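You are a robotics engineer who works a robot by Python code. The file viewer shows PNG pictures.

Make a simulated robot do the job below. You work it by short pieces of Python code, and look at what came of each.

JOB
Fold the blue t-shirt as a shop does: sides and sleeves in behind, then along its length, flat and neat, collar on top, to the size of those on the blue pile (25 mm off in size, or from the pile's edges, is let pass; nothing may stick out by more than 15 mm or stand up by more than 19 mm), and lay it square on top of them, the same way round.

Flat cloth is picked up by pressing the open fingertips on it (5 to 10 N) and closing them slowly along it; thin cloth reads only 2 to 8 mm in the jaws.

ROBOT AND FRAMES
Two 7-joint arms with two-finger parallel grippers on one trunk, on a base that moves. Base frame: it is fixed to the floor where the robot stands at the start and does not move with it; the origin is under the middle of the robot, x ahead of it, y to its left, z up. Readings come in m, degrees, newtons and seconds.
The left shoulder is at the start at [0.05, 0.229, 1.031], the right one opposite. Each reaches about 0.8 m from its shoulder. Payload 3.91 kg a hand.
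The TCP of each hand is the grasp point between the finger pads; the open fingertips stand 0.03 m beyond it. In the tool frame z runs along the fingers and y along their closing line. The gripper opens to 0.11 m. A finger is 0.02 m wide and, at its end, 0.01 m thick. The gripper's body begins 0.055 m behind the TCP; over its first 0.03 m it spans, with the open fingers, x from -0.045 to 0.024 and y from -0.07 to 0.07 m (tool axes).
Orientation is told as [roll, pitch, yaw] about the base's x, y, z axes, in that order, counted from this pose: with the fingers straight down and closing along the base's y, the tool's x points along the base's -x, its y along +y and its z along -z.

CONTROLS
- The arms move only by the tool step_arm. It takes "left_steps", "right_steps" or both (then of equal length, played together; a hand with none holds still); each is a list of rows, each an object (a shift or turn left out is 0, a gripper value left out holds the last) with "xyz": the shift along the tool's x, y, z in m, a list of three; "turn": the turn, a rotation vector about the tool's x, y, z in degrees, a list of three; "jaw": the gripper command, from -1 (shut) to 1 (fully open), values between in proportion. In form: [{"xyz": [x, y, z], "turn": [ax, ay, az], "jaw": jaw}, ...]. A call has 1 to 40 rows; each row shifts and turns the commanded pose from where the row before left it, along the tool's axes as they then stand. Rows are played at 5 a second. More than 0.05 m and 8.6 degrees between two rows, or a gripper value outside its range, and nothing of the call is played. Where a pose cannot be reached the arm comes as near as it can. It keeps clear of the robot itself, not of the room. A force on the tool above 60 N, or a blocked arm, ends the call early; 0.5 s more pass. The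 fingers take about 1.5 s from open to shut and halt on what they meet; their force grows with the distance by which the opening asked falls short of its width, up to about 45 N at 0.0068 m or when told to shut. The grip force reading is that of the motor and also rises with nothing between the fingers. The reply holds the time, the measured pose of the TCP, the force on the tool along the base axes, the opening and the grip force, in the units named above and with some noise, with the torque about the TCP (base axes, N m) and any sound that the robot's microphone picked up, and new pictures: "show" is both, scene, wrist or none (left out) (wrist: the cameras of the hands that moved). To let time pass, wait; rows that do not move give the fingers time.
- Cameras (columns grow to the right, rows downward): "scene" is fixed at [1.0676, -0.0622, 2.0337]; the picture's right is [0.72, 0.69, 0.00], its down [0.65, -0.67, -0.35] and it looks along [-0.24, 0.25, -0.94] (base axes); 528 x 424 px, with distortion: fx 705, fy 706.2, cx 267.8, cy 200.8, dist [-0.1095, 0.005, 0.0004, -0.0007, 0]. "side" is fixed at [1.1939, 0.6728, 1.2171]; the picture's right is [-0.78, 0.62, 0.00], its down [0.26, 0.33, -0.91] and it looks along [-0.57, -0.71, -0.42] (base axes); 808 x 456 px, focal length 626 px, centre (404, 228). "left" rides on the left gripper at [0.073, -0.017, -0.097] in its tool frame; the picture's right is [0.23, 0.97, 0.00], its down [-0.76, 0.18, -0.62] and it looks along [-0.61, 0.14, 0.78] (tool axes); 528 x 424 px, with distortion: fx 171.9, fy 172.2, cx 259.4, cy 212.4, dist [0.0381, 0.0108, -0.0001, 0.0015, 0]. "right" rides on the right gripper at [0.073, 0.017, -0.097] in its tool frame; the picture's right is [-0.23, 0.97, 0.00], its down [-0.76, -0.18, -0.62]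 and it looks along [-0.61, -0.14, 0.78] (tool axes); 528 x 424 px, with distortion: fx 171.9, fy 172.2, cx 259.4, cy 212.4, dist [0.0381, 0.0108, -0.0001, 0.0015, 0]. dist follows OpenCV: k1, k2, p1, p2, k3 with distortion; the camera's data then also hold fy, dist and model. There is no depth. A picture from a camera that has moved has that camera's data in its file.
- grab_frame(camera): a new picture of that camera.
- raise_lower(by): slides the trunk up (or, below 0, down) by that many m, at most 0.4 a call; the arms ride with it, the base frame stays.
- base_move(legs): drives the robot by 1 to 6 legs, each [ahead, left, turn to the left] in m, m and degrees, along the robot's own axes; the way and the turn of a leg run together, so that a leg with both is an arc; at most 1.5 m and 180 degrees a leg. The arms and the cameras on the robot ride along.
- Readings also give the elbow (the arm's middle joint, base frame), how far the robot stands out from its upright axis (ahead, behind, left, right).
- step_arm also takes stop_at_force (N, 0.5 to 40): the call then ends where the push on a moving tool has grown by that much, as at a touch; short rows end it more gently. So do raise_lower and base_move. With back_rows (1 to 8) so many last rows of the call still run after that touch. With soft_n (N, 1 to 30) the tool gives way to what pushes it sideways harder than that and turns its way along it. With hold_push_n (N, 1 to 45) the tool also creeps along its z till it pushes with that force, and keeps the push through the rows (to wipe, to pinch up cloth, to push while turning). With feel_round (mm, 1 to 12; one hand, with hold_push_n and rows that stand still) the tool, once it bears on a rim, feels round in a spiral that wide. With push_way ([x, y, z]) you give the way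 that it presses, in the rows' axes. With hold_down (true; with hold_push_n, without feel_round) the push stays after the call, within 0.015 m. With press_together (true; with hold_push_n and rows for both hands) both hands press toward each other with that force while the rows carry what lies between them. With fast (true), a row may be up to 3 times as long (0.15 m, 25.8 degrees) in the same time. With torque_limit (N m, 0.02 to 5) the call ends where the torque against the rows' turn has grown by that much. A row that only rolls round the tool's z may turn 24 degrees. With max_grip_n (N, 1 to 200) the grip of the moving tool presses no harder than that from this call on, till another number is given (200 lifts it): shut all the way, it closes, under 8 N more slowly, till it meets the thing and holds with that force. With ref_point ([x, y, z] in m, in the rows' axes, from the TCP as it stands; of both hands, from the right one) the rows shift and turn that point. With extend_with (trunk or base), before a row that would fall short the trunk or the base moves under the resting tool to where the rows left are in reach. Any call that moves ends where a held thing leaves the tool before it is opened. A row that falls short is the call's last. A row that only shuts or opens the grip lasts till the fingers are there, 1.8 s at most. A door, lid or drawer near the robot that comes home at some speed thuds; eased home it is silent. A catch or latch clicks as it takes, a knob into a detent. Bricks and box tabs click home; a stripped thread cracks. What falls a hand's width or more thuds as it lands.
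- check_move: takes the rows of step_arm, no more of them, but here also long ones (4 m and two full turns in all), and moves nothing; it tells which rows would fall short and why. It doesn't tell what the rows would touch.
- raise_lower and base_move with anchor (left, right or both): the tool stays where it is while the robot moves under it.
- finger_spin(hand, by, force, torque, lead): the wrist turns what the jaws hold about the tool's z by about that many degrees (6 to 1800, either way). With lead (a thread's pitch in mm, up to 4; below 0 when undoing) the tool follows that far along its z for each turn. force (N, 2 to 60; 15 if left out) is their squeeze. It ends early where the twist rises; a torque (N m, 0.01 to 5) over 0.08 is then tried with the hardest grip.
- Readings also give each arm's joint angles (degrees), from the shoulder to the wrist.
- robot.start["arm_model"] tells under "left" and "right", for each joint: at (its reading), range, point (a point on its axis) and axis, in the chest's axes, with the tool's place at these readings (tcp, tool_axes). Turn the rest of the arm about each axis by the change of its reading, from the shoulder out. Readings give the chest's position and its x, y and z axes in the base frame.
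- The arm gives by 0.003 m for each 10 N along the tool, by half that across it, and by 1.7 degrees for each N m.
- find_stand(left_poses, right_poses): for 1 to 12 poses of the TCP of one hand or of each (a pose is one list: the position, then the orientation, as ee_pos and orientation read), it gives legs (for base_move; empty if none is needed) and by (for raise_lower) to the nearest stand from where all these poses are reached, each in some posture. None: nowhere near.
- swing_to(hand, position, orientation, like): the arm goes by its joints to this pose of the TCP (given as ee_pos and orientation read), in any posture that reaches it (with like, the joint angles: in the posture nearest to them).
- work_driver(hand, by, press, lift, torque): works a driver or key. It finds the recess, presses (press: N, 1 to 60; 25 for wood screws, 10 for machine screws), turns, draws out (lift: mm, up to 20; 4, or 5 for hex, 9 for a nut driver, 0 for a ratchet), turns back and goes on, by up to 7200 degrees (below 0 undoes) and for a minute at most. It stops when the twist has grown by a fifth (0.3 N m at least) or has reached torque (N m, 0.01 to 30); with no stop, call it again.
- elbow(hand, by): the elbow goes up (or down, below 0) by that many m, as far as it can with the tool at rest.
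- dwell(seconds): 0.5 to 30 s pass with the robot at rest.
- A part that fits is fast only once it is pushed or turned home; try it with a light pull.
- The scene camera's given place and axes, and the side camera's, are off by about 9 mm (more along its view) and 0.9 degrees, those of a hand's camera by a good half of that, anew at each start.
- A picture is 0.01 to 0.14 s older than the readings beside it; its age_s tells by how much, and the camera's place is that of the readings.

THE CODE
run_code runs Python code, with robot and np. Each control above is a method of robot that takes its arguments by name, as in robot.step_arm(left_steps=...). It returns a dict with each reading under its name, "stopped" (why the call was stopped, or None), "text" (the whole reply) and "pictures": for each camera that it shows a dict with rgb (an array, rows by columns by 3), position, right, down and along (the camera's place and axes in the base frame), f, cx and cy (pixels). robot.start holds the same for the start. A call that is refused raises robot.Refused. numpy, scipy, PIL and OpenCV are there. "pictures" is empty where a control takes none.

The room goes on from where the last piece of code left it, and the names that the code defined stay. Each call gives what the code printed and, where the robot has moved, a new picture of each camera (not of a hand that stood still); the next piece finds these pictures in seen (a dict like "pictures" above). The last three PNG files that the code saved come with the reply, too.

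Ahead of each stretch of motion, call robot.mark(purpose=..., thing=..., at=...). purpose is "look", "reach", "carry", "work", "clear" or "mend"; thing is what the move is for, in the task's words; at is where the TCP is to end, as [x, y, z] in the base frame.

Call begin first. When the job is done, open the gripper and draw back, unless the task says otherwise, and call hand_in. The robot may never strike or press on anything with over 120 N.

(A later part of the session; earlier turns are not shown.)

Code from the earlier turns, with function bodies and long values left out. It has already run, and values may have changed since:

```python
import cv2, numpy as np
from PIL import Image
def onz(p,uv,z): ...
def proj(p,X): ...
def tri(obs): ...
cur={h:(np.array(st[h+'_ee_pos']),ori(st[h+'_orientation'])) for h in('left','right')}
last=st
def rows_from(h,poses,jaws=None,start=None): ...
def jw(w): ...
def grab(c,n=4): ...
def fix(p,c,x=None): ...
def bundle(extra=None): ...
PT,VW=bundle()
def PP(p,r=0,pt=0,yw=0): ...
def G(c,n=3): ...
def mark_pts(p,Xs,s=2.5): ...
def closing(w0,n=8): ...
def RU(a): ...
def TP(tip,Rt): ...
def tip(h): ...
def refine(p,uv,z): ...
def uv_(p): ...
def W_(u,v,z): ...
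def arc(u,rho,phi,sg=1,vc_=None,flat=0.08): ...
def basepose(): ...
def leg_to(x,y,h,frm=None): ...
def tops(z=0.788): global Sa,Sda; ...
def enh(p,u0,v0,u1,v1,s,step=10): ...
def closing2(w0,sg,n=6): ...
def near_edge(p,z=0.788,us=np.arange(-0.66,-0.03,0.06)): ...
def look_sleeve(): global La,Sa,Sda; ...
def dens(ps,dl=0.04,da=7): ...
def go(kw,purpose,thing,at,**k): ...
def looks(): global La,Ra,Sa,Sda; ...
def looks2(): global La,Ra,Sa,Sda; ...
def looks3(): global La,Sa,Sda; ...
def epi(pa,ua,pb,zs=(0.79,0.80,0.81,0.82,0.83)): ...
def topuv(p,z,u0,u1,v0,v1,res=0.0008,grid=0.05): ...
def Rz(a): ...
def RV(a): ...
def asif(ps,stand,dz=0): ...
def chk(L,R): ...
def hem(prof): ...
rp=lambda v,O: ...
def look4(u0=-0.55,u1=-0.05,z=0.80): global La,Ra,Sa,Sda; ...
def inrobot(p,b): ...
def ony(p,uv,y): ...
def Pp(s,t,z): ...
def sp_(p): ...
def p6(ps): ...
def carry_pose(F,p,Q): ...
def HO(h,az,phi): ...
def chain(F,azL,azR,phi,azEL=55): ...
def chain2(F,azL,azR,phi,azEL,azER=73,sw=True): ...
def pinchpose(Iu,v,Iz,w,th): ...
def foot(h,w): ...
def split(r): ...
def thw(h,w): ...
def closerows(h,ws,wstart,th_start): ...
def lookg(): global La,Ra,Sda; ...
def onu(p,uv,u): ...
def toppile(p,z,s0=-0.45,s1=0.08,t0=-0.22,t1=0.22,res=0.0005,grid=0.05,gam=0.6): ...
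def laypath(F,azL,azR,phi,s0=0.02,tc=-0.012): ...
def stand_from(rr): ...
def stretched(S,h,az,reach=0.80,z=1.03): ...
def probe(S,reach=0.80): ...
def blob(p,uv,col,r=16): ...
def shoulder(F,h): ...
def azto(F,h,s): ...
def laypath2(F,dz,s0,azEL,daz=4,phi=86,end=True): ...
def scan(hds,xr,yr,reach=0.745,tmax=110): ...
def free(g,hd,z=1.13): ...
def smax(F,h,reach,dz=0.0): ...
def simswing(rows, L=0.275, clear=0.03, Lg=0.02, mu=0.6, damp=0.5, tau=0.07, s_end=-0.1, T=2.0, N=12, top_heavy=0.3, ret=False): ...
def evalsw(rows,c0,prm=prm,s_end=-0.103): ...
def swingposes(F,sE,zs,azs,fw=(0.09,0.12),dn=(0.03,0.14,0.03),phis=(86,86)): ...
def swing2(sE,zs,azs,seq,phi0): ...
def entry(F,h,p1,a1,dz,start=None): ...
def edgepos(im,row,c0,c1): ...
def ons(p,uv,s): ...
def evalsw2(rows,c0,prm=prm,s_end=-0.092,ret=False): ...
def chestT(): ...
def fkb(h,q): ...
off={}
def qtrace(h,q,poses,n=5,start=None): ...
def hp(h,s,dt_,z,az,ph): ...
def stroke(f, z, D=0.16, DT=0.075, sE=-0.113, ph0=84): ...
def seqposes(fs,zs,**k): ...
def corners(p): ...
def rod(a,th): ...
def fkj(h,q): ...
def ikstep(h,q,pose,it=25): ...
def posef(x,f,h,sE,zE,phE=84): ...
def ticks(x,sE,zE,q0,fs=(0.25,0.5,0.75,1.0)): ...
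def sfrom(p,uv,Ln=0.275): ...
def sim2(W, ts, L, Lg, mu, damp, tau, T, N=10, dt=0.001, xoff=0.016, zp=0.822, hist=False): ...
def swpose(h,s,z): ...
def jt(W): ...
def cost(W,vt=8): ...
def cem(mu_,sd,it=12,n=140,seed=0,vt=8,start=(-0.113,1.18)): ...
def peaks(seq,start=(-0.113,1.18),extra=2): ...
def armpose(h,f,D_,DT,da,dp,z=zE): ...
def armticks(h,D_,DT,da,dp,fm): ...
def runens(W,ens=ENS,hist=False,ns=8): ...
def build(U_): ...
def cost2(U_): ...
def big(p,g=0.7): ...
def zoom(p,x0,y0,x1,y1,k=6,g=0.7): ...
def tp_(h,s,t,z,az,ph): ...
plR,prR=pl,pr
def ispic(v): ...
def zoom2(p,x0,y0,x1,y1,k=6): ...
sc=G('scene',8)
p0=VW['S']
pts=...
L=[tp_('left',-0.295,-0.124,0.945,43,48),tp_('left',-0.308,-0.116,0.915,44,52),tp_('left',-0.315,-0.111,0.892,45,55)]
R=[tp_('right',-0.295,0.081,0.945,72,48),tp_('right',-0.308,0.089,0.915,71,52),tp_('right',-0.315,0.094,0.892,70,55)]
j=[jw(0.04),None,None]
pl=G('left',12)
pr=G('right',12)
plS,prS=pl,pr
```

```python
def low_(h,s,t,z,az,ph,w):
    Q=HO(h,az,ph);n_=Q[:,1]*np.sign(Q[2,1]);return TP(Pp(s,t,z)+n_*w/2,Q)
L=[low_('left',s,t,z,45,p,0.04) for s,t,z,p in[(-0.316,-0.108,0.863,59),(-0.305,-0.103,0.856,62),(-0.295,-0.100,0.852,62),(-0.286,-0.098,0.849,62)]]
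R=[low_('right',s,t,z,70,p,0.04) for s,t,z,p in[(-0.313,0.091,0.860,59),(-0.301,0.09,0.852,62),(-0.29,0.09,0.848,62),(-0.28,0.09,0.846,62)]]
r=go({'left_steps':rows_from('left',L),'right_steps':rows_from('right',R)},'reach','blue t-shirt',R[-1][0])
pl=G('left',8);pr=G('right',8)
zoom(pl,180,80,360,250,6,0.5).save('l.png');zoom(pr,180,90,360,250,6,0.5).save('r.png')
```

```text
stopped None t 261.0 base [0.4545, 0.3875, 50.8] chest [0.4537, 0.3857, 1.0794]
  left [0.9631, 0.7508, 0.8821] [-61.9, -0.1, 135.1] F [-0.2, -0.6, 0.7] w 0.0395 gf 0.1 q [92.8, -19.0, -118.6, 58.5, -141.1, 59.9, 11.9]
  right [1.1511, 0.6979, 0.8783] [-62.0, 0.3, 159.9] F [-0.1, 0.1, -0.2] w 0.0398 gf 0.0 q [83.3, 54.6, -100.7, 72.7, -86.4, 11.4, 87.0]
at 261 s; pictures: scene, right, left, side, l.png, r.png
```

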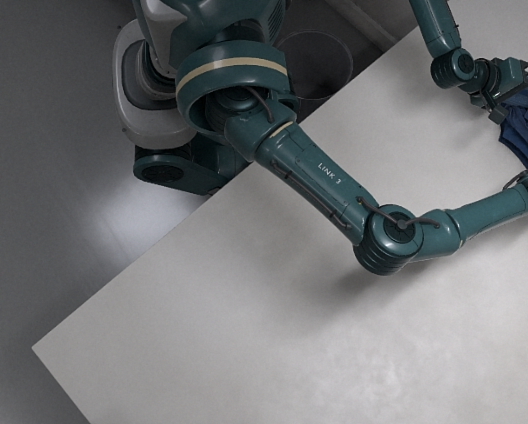

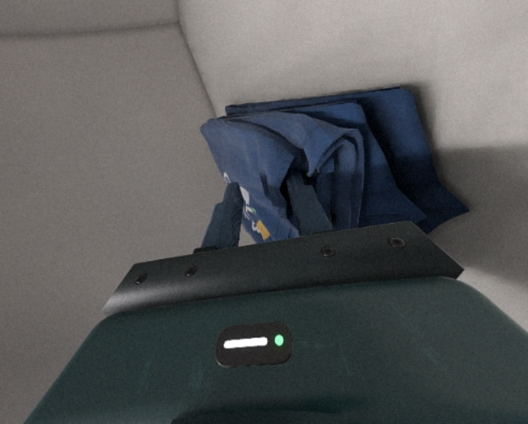

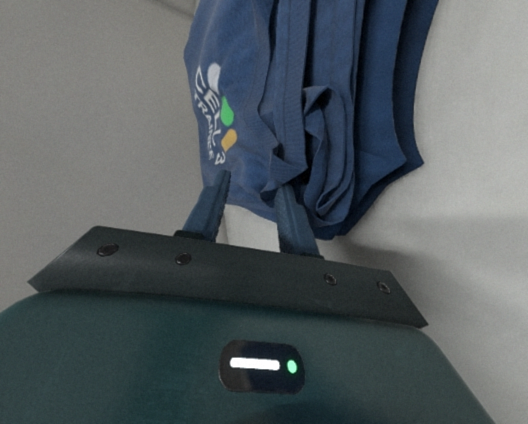

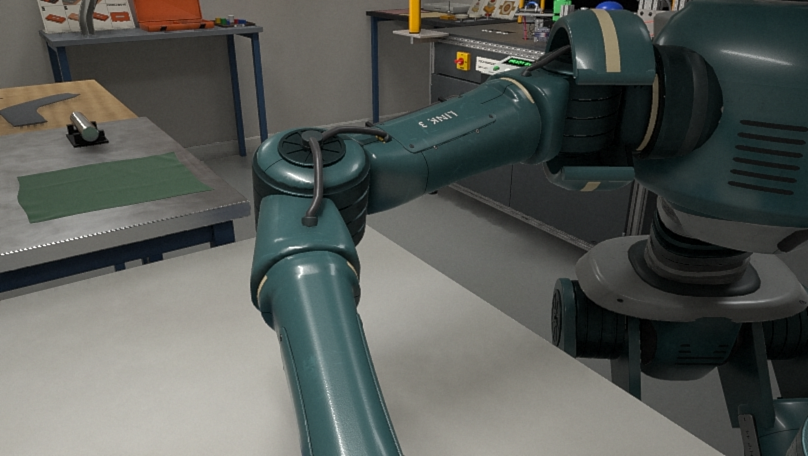

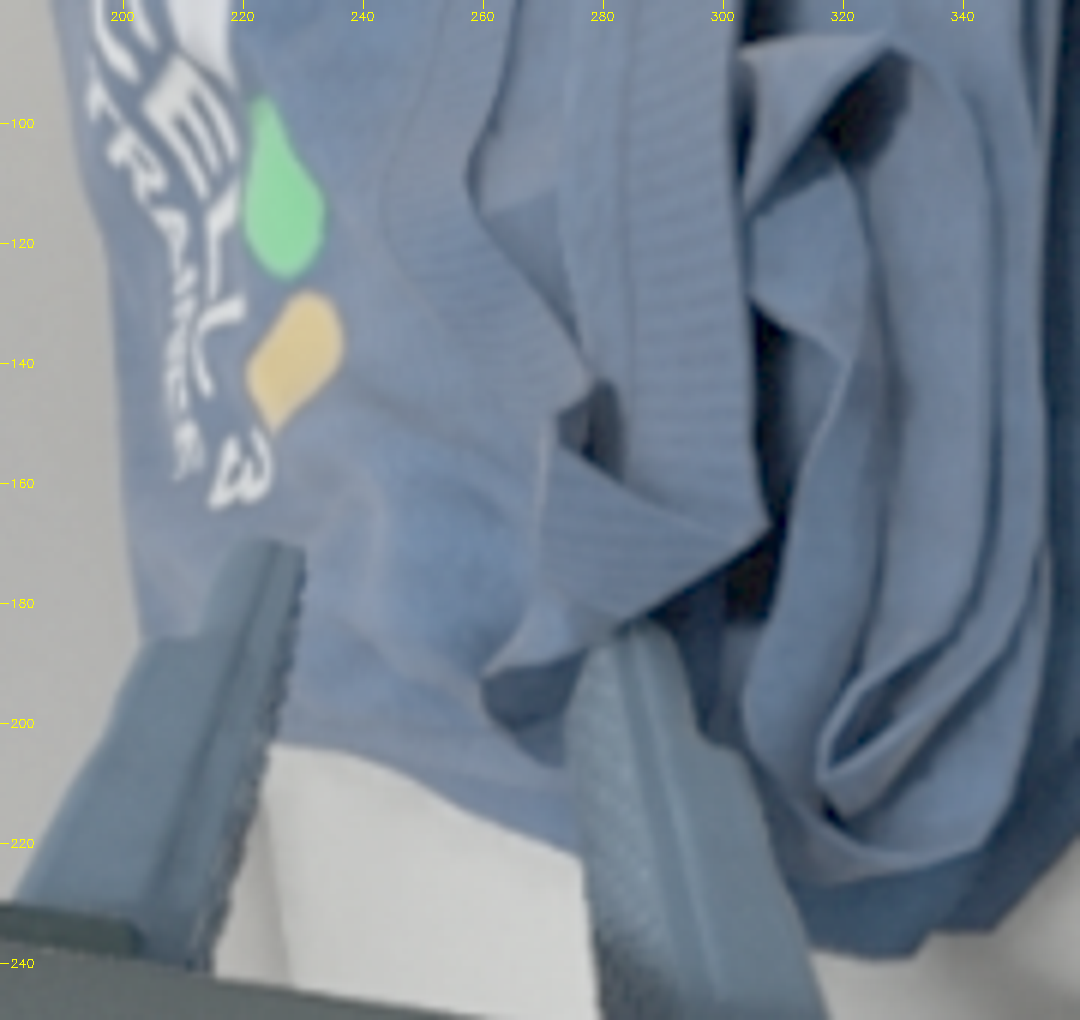

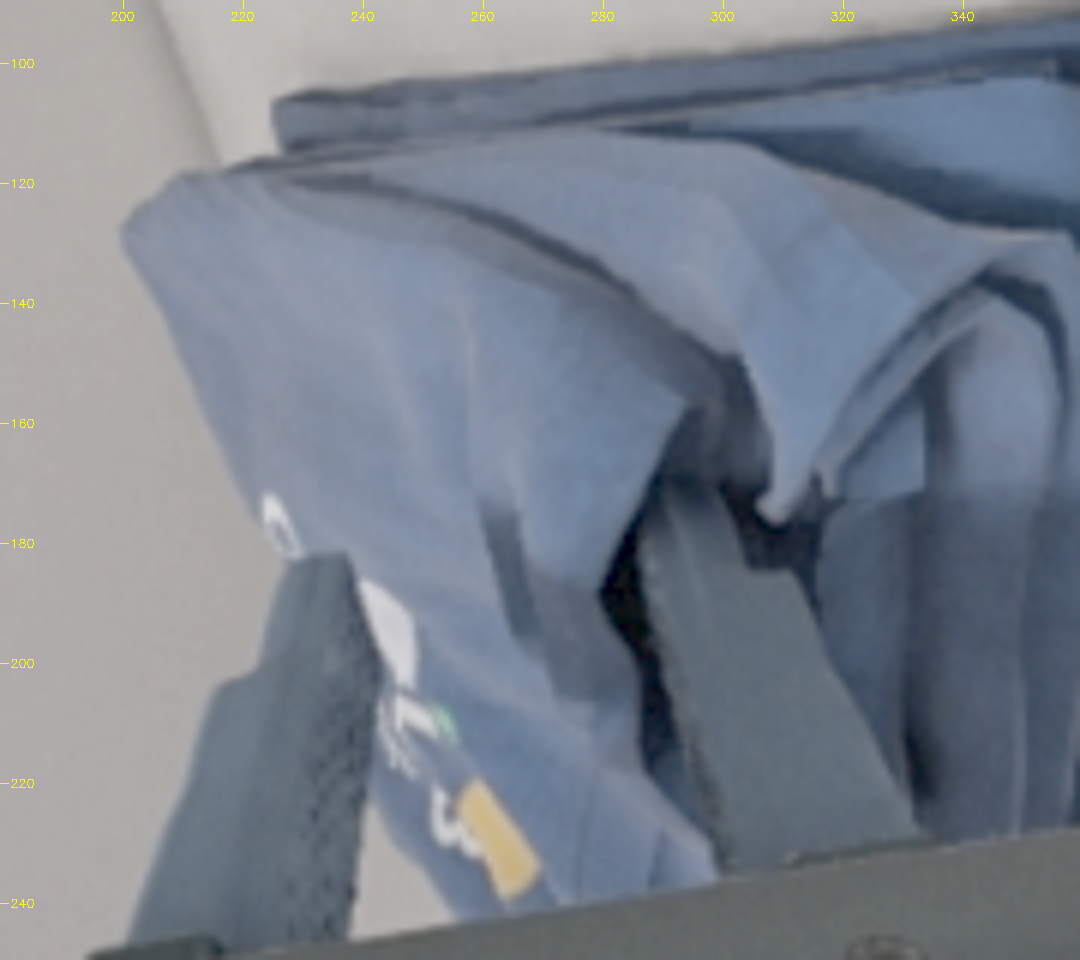

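```python
for nm,u,z in[('tipN',(308,167),0.841),('band base',(283,183),0.848),('arch',(260,193),0.868),('hem corner',(343,220),0.828),('flap kink',(304,197),0.8515),('inner kink',(316,208),0.844)]:
    print('L',nm,[sp_(onz(pl,u,z+d)) for d in(-0.006,0,0.006)])
for nm,u,z in[('shF',(294,156),0.845),('arch',(279,188),0.861),('hem corner',(357,130),0.825),('kink',(308,175),0.84)]:
    print('R',nm,[sp_(onz(pr,u,z+d)) for d in(-0.006,0,0.006)])
for h,p in(('left',pl),('right',pr)):
    Q=cur[h][1];n_=Q[:,1]*np.sign(Q[2,1]);c=tip(h)-0.02*n_
    print(h,'lower tip',sp_(c),[proj(p,c+Q[:,0]*x-n_*y)[0].round(0) for x in(-0.01,0.01) for y in(0,0.01)])
```

```text
L tipN [array([-0.3013, -0.0772,  0.835 ]), array([-0.3072, -0.0772,  0.841 ]), array([-0.313 , -0.0773,  0.847 ])]
L band base [array([-0.2793, -0.0904,  0.842 ]), array([-0.2869, -0.0896,  0.848 ]), array([-0.2944, -0.0889,  0.854 ])]
L arch [array([-0.2724, -0.0984,  0.862 ]), array([-0.2824, -0.0969,  0.868 ]), array([-0.2925, -0.0953,  0.874 ])]
L hem corner [array([-0.3266, -0.1164,  0.822 ]), array([-0.3305, -0.1145,  0.828 ]), array([-0.3344, -0.1125,  0.834 ])]
L flap kink [array([-0.3091, -0.0989,  0.8455]), array([-0.3151, -0.0976,  0.8515]), array([-0.3211, -0.0963,  0.8575])]
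L inner kink [array([-0.3145, -0.1073,  0.838 ]), array([-0.3198, -0.1056,  0.844 ]), array([-0.325 , -0.1039,  0.85  ])]
R shF [array([-0.2887,  0.1103,  0.839 ]), array([-0.2977,  0.1142,  0.845 ]), array([-0.3067,  0.118 ,  0.851 ])]
R arch [array([-0.2862,  0.09  ,  0.855 ]), array([-0.2981,  0.0972,  0.861 ]), array([-0.31  ,  0.1043,  0.867 ])]
R hem corner [array([-0.3224,  0.123 ,  0.819 ]), array([-0.3272,  0.1251,  0.825 ]), array([-0.3321,  0.1273,  0.831 ])]
R kink [array([-0.2962,  0.095 ,  0.834 ]), array([-0.304 ,  0.0997,  0.84  ]), array([-0.3119,  0.1045,  0.846 ])]
left lower tip [-0.286  -0.098   0.8503] [array([277., 202.]), array([287., 204.]), array([284., 183.]), array([295., 185.])]
right lower tip [-0.2799  0.0905  0.8466] [array([285., 191.]), array([297., 189.]), array([282., 170.]), array([294., 167.])]
at 261 s; pictures: none, as the robot has not moved
```

```python
L=[low_('left',s,t,z,46,p,0.04) for s,t,z,p in[(-0.285,-0.104,0.851,60),(-0.277,-0.104,0.851,58),(-0.271,-0.103,0.850,56)]]
R=[low_('right',s,t,z,70,p,0.04) for s,t,z,p in[(-0.279,0.091,0.847,60),(-0.277,0.092,0.847,58),(-0.275,0.092,0.846,56)]]
r=go({'left_steps':rows_from('left',L),'right_steps':rows_from('right',R)},'reach','blue t-shirt',R[-1][0])
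pl=G('left',8);pr=G('right',8)
zoom(pl,180,80,360,250,6,0.5).save('l.png');zoom(pr,180,90,360,250,6,0.5).save('r.png')
```

```text
stopped None t 261.9 base [0.4545, 0.3875, 50.8] chest [0.4538, 0.3858, 1.0794]
  left [0.9651, 0.7685, 0.8826] [-56.3, 0.1, 135.9] F [0.0, -0.8, 0.5] w 0.0396 gf 0.0 q [92.6, -18.1, -115.9, 54.0, -133.5, 57.4, 3.3]
  right [1.1553, 0.7049, 0.879] [-56.0, -0.2, 160.1] F [-0.3, -0.1, -0.3] w 0.0398 gf 0.1 q [84.6, 51.7, -99.3, 68.4, -81.8, 20.3, 82.8]
at 262 s; pictures: scene, right, left, side, l.png, r.png
```

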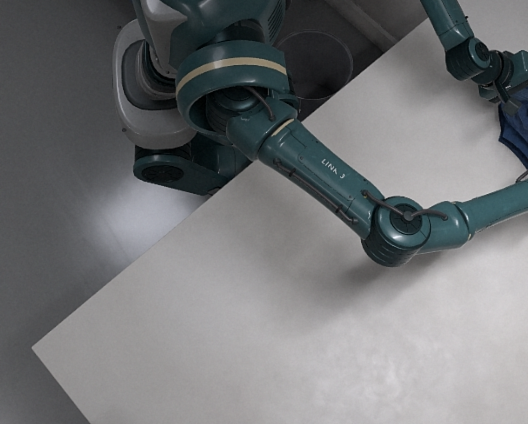

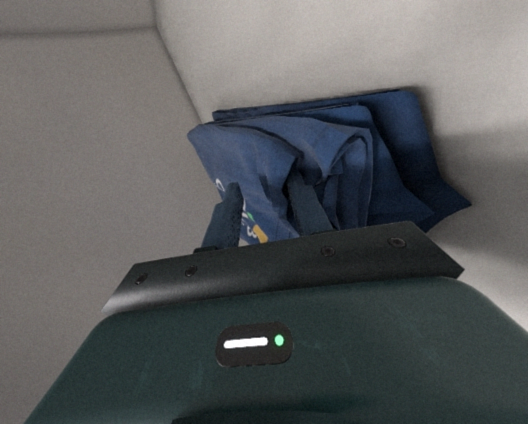

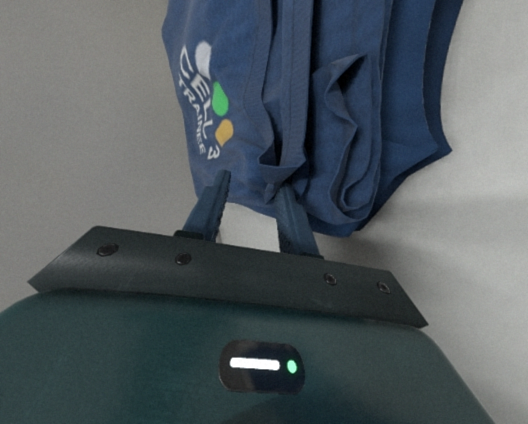

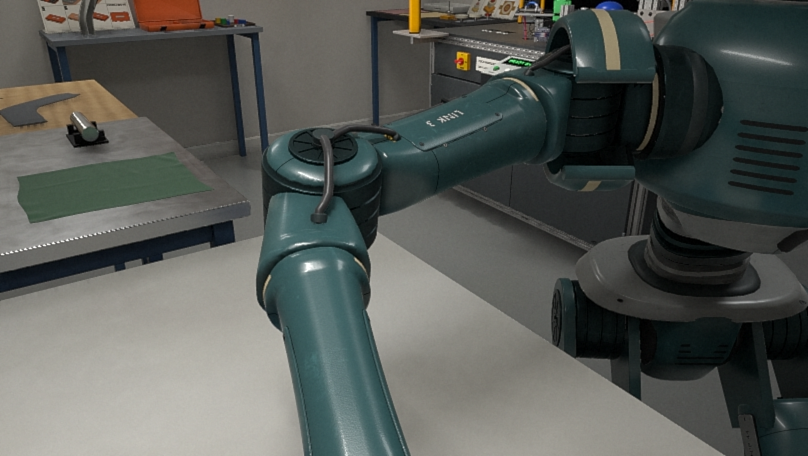

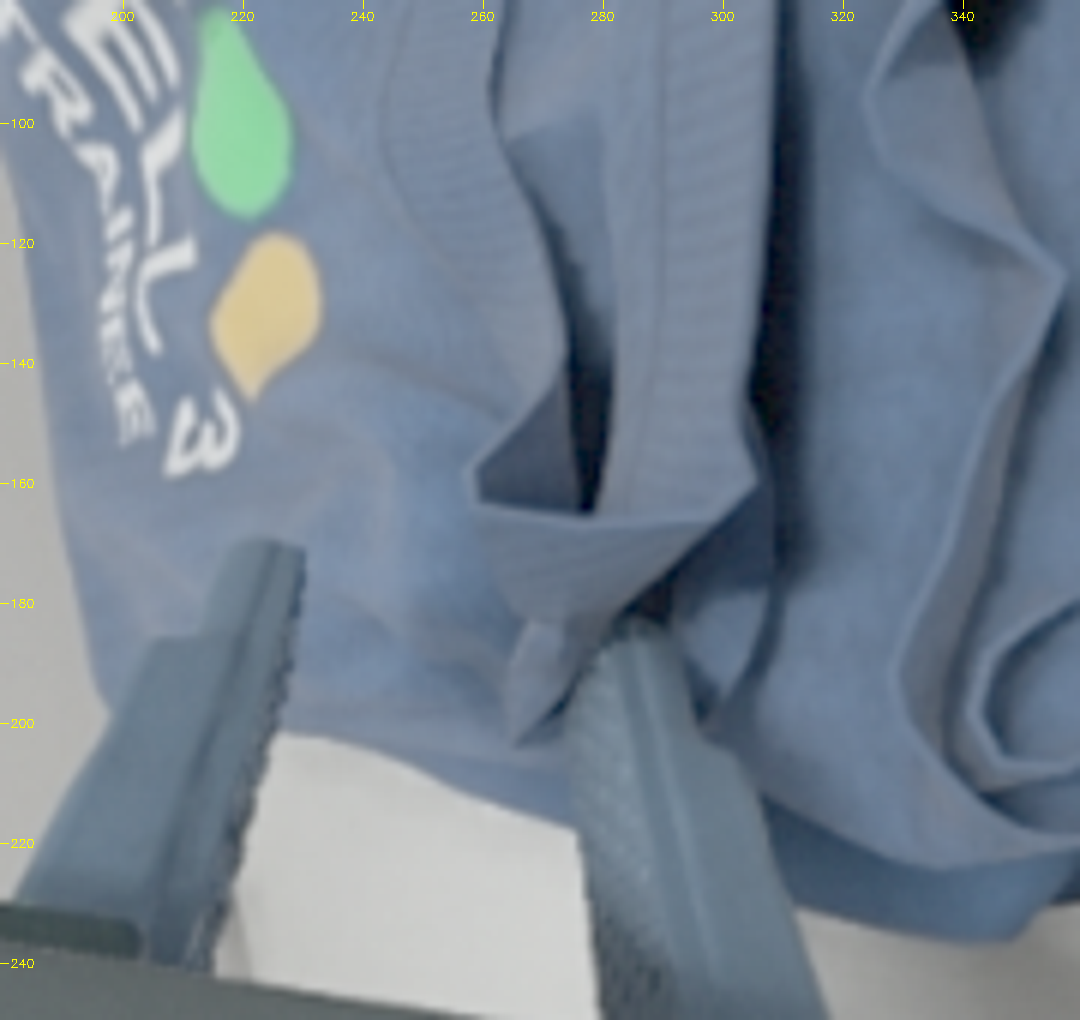

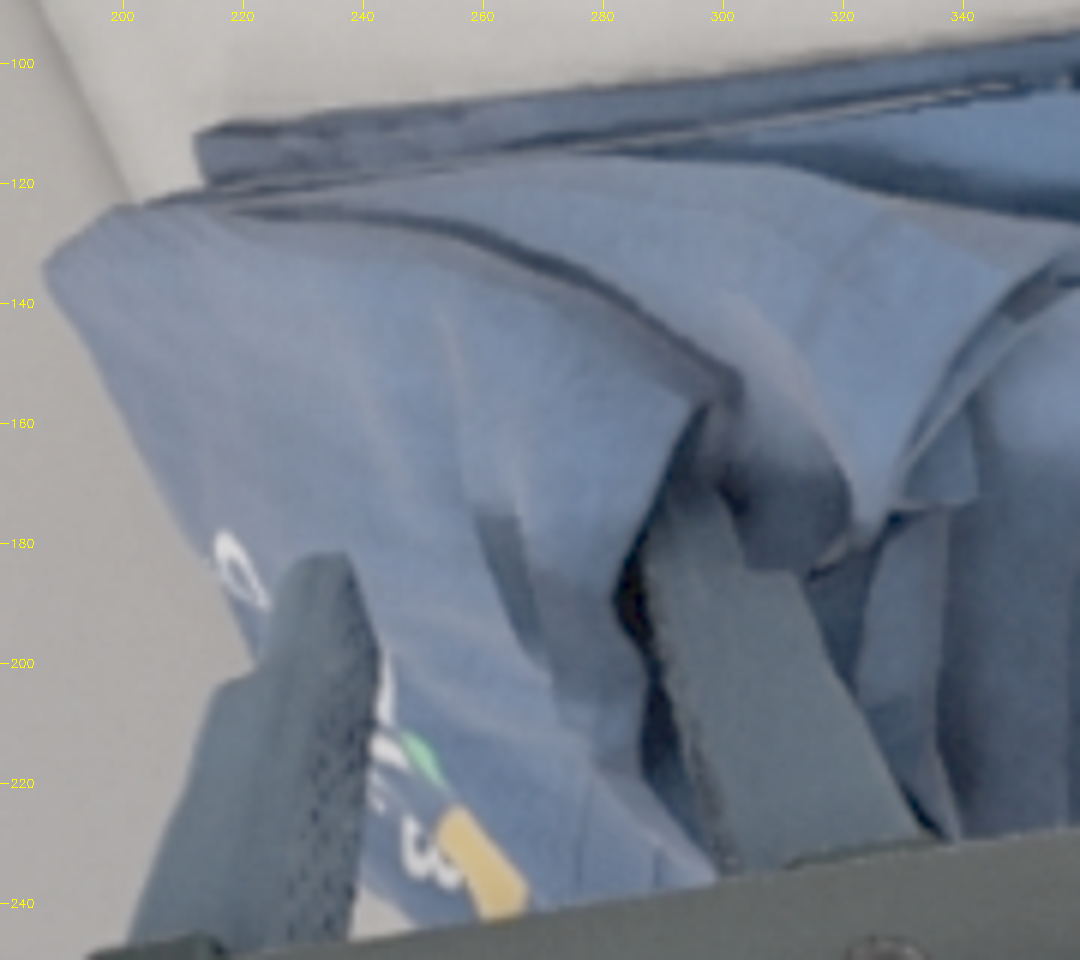

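```python
for phL,azL,phR in((35,38,33),(32,34,30),(38,40,36)):
    L=[low_('left',-0.272-0.001*k,-0.103,0.850-0.01*k/3,46+(azL-46)*k/3,56+(phL-56)*k/3,0.04) for k in(1,2,3)]
    R=[low_('right',-0.276-0.001*k,0.092,0.846-0.008*k/3,70,56+(phR-56)*k/3,0.04) for k in(1,2,3)]
    L.append(tp_('left',-0.335,-0.112,0.845,azL,phL+4));R.append(tp_('right',-0.335,0.102,0.843,70,phR+4))
    print(phL,azL,phR,chk(L,R))
    qn={h:np.array(last[h+'_joint angles']) for h in('left','right')};CH,CA=chestT()
    for h,P in(('left',L),('right',R)):
        off[h]=cur[h][0]-fkj(h,qn[h])[0];Q,e=qtrace(h,qn[h],P,n=2,start=cur[h]);print(h,round(e,4),Q[-2:].round(0).tolist())
```

```text
35 38 33 every row is in reach
left 0.0036 [[85.0, -20.0, -91.0, 35.0, -120.0, 61.0, -40.0], [85.0, -12.0, -96.0, 64.0, -129.0, 68.0, -17.0]]
right 0.0 [[90.0, 38.0, -101.0, 49.0, -76.0, 49.0, 78.0], [92.0, 56.0, -104.0, 73.0, -83.0, 41.0, 86.0]]
32 34 30 every row is in reach
left 0.0061 [[86.0, -20.0, -92.0, 32.0, -113.0, 61.0, -48.0], [87.0, -12.0, -97.0, 63.0, -123.0, 66.0, -23.0]]
right 0.0 [[90.0, 35.0, -101.0, 44.0, -75.0, 53.0, 76.0], [92.0, 54.0, -105.0, 71.0, -82.0, 45.0, 85.0]]
38 40 36 every row is in reach
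left 0.0 [[90.0, -21.0, -106.0, 37.0, -110.0, 56.0, -32.0], [95.0, -15.0, -111.0, 66.0, -121.0, 61.0, -5.0]]
right 0.0 [[90.0, 41.0, -101.0, 53.0, -77.0, 45.0, 79.0], [91.0, 58.0, -104.0, 75.0, -83.0, 37.0, 86.0]]
at 262 s; pictures: scene, side
```

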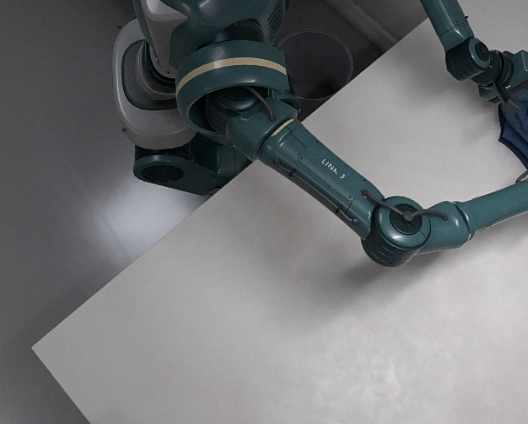

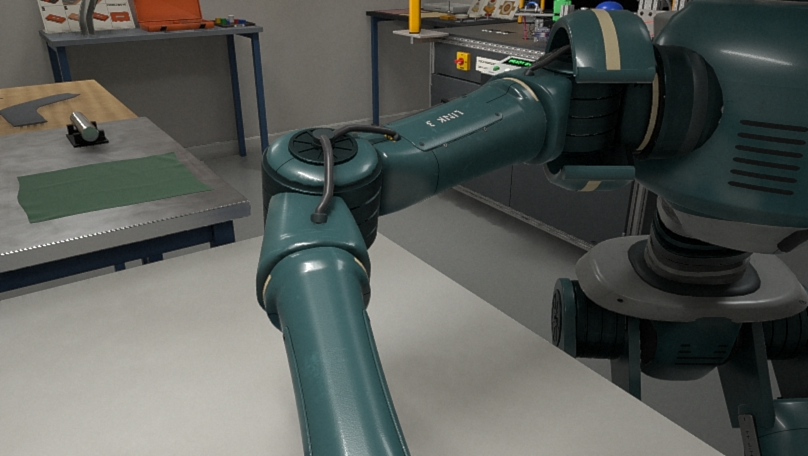

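```python
phL,azL,phR=35,38,32
L=[low_('left',-0.272-0.001*k,-0.103,0.850-0.01*k/3,46+(azL-46)*k/3,56+(phL-56)*k/3,0.04) for k in(1,2,3)]
R=[low_('right',-0.276-0.001*k,0.092,0.846-0.009*k/3,70,56+(phR-56)*k/3,0.04) for k in(1,2,3)]
r=go({'left_steps':rows_from('left',L),'right_steps':rows_from('right',R)},'reach','blue t-shirt',R[-1][0])
pl=G('left',8);pr=G('right',8)
zoom(pl,160,60,380,250,5,0.5).save('l.png');zoom(pr,160,70,380,250,5,0.5).save('r.png')
```

```text
stopped None t 263.3 base [0.4545, 0.3875, 50.8] chest [0.4537, 0.3857, 1.0794]
  left [0.9722, 0.774, 0.8758] [-34.9, 0.1, 128.3] F [-0.1, 0.1, 1.3] w 0.0395 gf 0.0 q [88.8, -22.4, -103.6, 31.6, -105.6, 57.3, -39.8]
  right [1.1592, 0.7148, 0.8735] [-32.1, 0.0, 160.0] F [0.0, 0.1, -0.4] w 0.0398 gf 0.0 q [89.7, 37.4, -100.7, 47.2, -75.9, 50.4, 77.3]
at 263 s; pictures: scene, right, left, side, l.png, r.png
```

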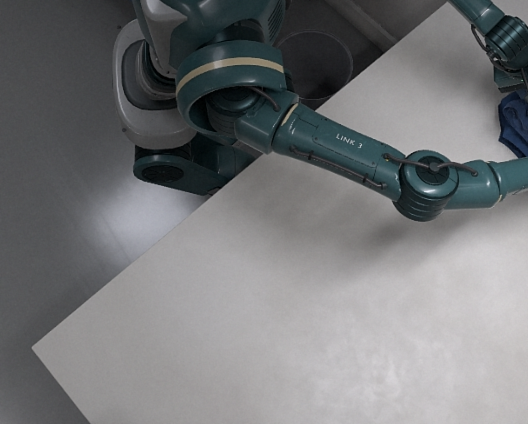

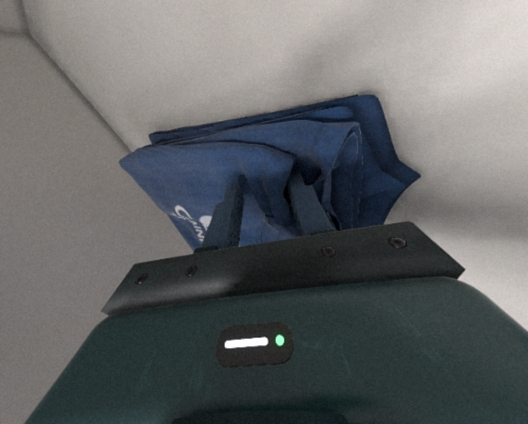

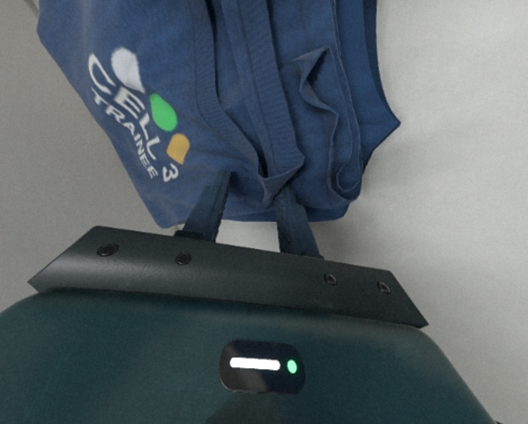

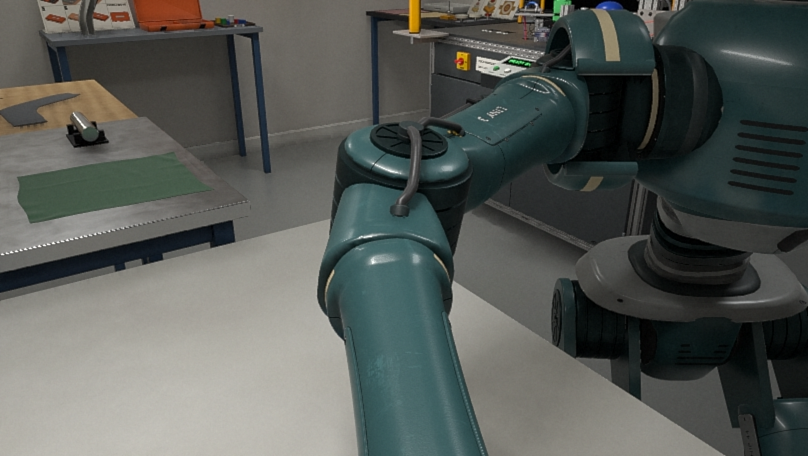

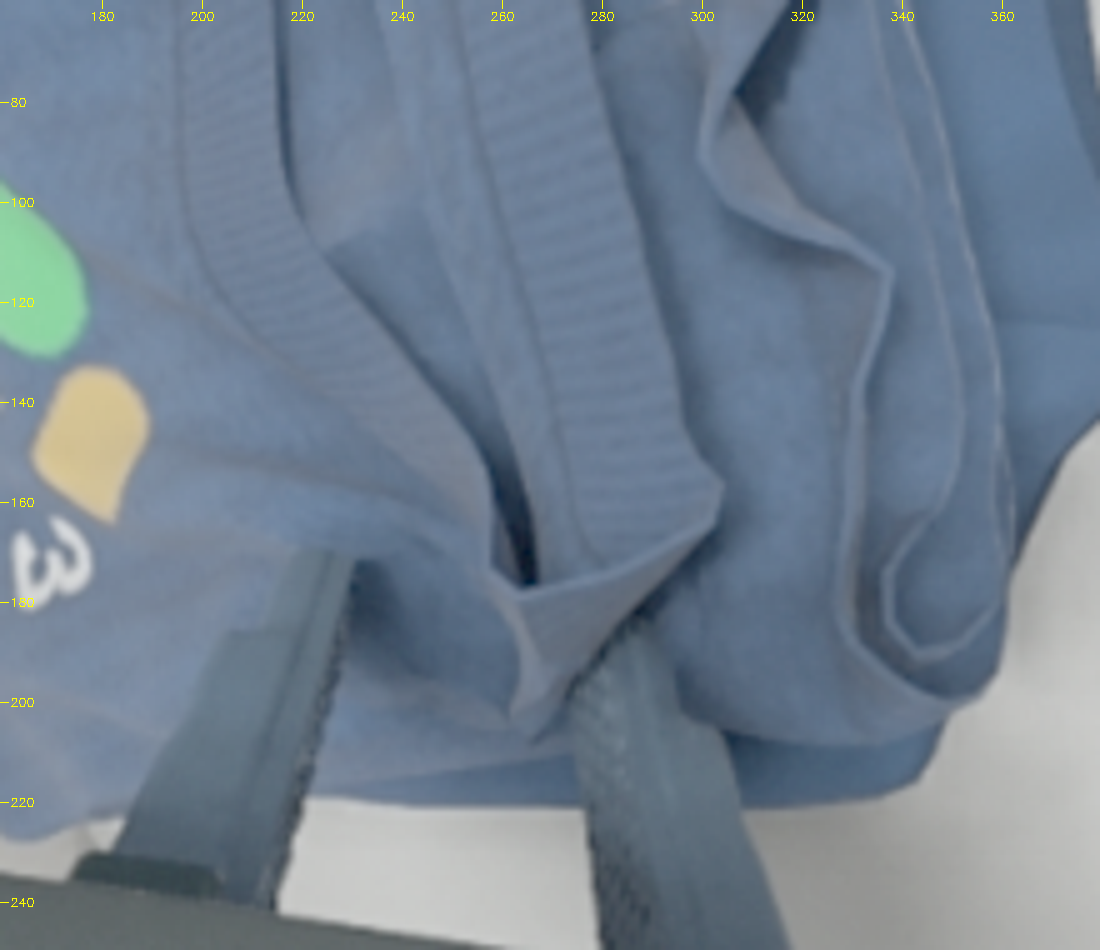

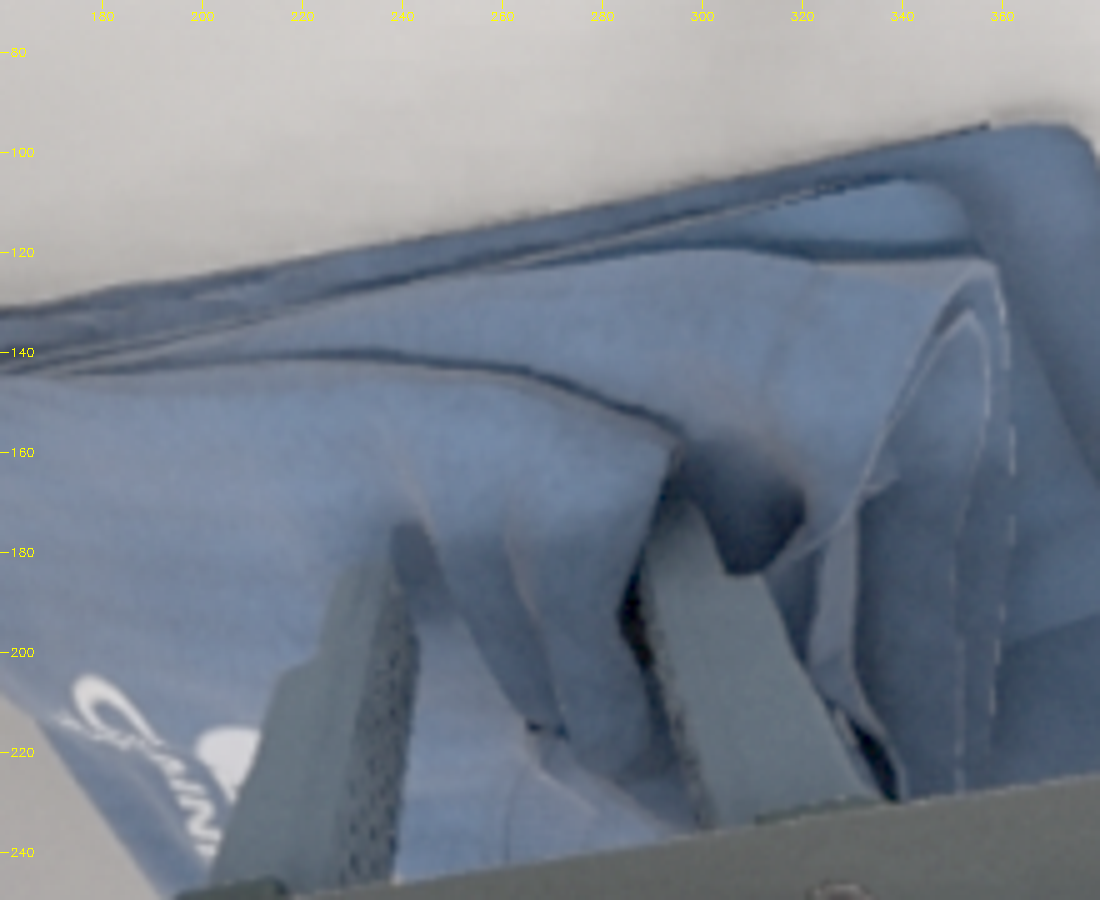

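```python
ws_=[0.034,0.028,0.022,0.016,0.010,0.005,0.004]
L=[low_('left',-0.275,-0.103,0.840,azL,phL,w) for w in ws_];R=[low_('right',-0.279,0.092,0.837,70,phR,w) for w in ws_]
j=[jw(w) for w in ws_[:-1]]+[-1.0]
kw={'left_steps':rows_from('left',L,j),'right_steps':rows_from('right',R,j)}
for h in kw: kw[h]+=[{},{}]
r=go(kw,'reach','blue t-shirt',R[-1][0],max_grip_n=25)
pl=G('left',8);pr=G('right',8)
zoom(pl,160,60,380,250,5,0.5).save('l.png');zoom(pr,160,70,380,250,5,0.5).save('r.png')
```

```text
stopped None t 266.2 base [0.4545, 0.3875, 50.8] chest [0.4535, 0.3857, 1.0794]
  left [0.9613, 0.7663, 0.8666] [-35.0, -0.2, 127.9] F [0.2, 0.5, 2.6] w 0.0031 gf 28.4 q [89.4, -18.7, -105.3, 40.6, -107.9, 57.4, -33.7]
  right [1.1545, 0.7014, 0.8636] [-31.9, 0.1, 160.1] F [-0.5, 1.2, 1.6] w 0.0034 gf 27.9 q [89.5, 40.7, -101.6, 52.4, -77.4, 48.8, 79.5]
at 266 s; pictures: scene, right, left, side, l.png, r.png
```

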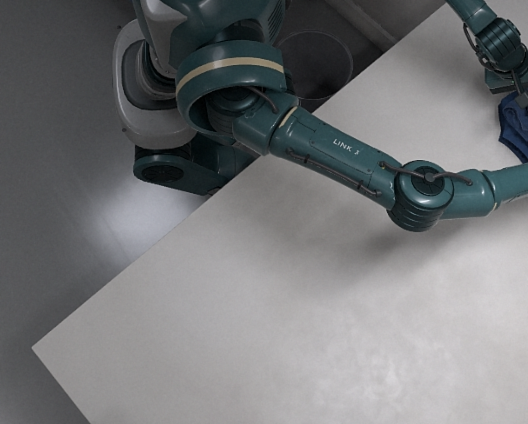

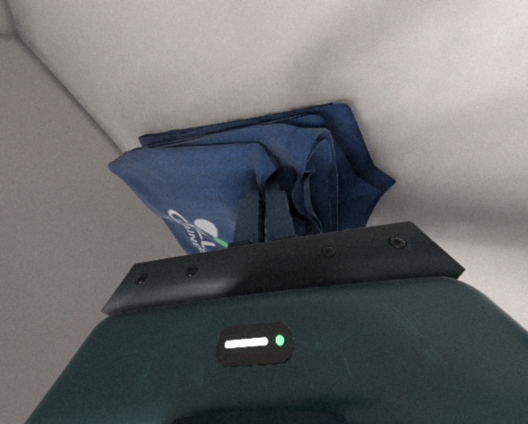

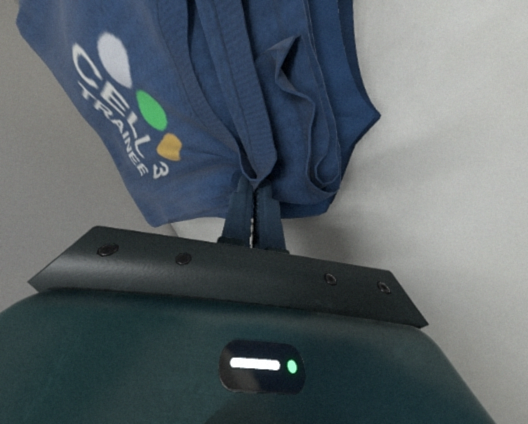

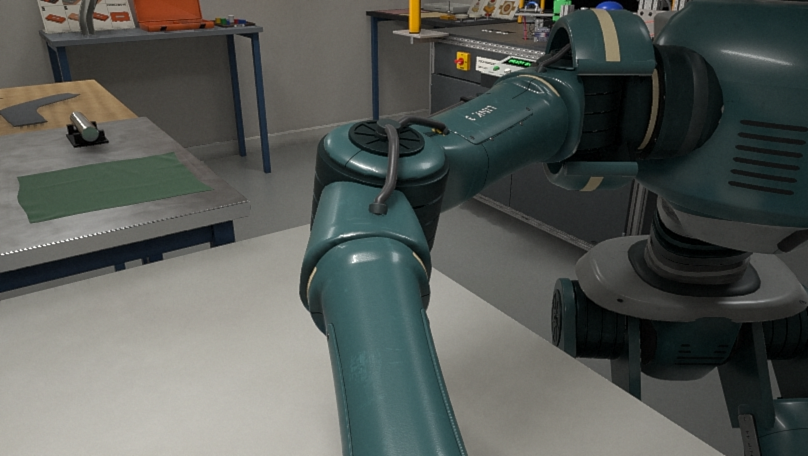

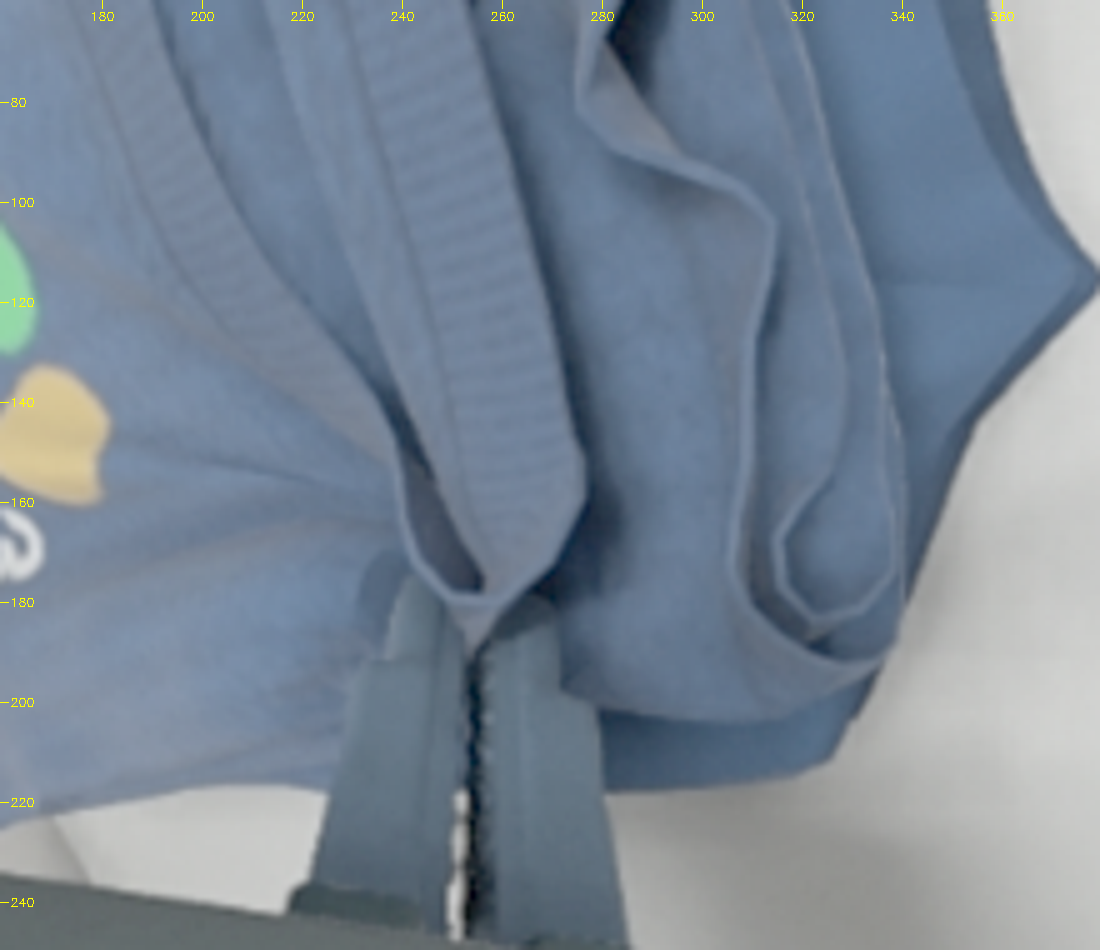

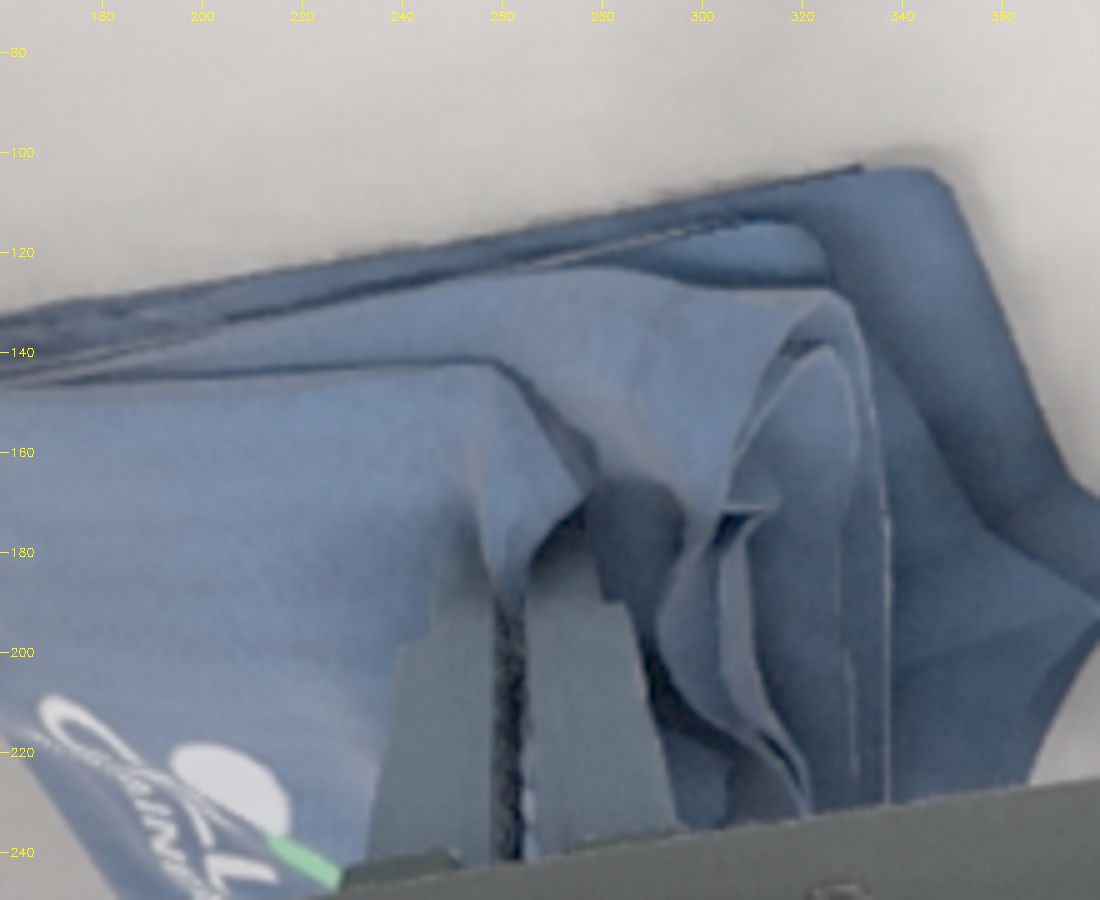

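```python
print(sp_(tip('left')),sp_(tip('right')))
L=[tp_('left',s,t,z,a,p) for s,t,z,a,p in[(-0.275,-0.102,0.851,39,37),(-0.285,-0.104,0.854,41,41),(-0.295,-0.106,0.854,43,45),(-0.305,-0.108,0.853,45,48),(-0.313,-0.109,0.852,46,50)]]
R=[tp_('right',s,t,z,a,p) for s,t,z,a,p in[(-0.279,0.092,0.848,70,35),(-0.289,0.094,0.851,71,39),(-0.299,0.096,0.851,72,43),(-0.309,0.098,0.85,73,47),(-0.317,0.099,0.849,74,50)]]
r=go({'left_steps':rows_from('left',L),'right_steps':rows_from('right',R)},'work','blue t-shirt',R[-1][0])
pl=G('left',8);pr=G('right',8)
zoom(pl,120,0,380,250,4,0.5).save('l.png');zoom(pr,140,70,380,260,5,0.5).save('r.png')
Image.fromarray(np.hstack([np.array(toppile(p,0.845,s0=-0.42,s1=0.08)) for p in(pl,pr)])).save('t.png')
```

```text
[-0.2726 -0.1023  0.842 ] [-0.2768  0.0925  0.8381]
stopped None t 267.7 base [0.4545, 0.3875, 50.8] chest [0.4538, 0.3859, 1.0794]
  left [0.9405, 0.7239, 0.8703] [-49.9, 0.2, 136.1] F [0.6, 0.2, 0.4] w 0.0029 gf 28.1 q [94.2, -17.5, -114.2, 62.8, -128.5, 63.2, 5.2]
  right [1.1482, 0.6543, 0.8678] [-50.0, 0.0, 163.9] F [-1.0, 0.9, -0.4] w 0.0031 gf 26.9 q [83.8, 59.1, -97.3, 74.2, -76.9, 27.8, 73.8]
at 268 s; pictures: scene, right, left, side, l.png, r.png, t.png
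```

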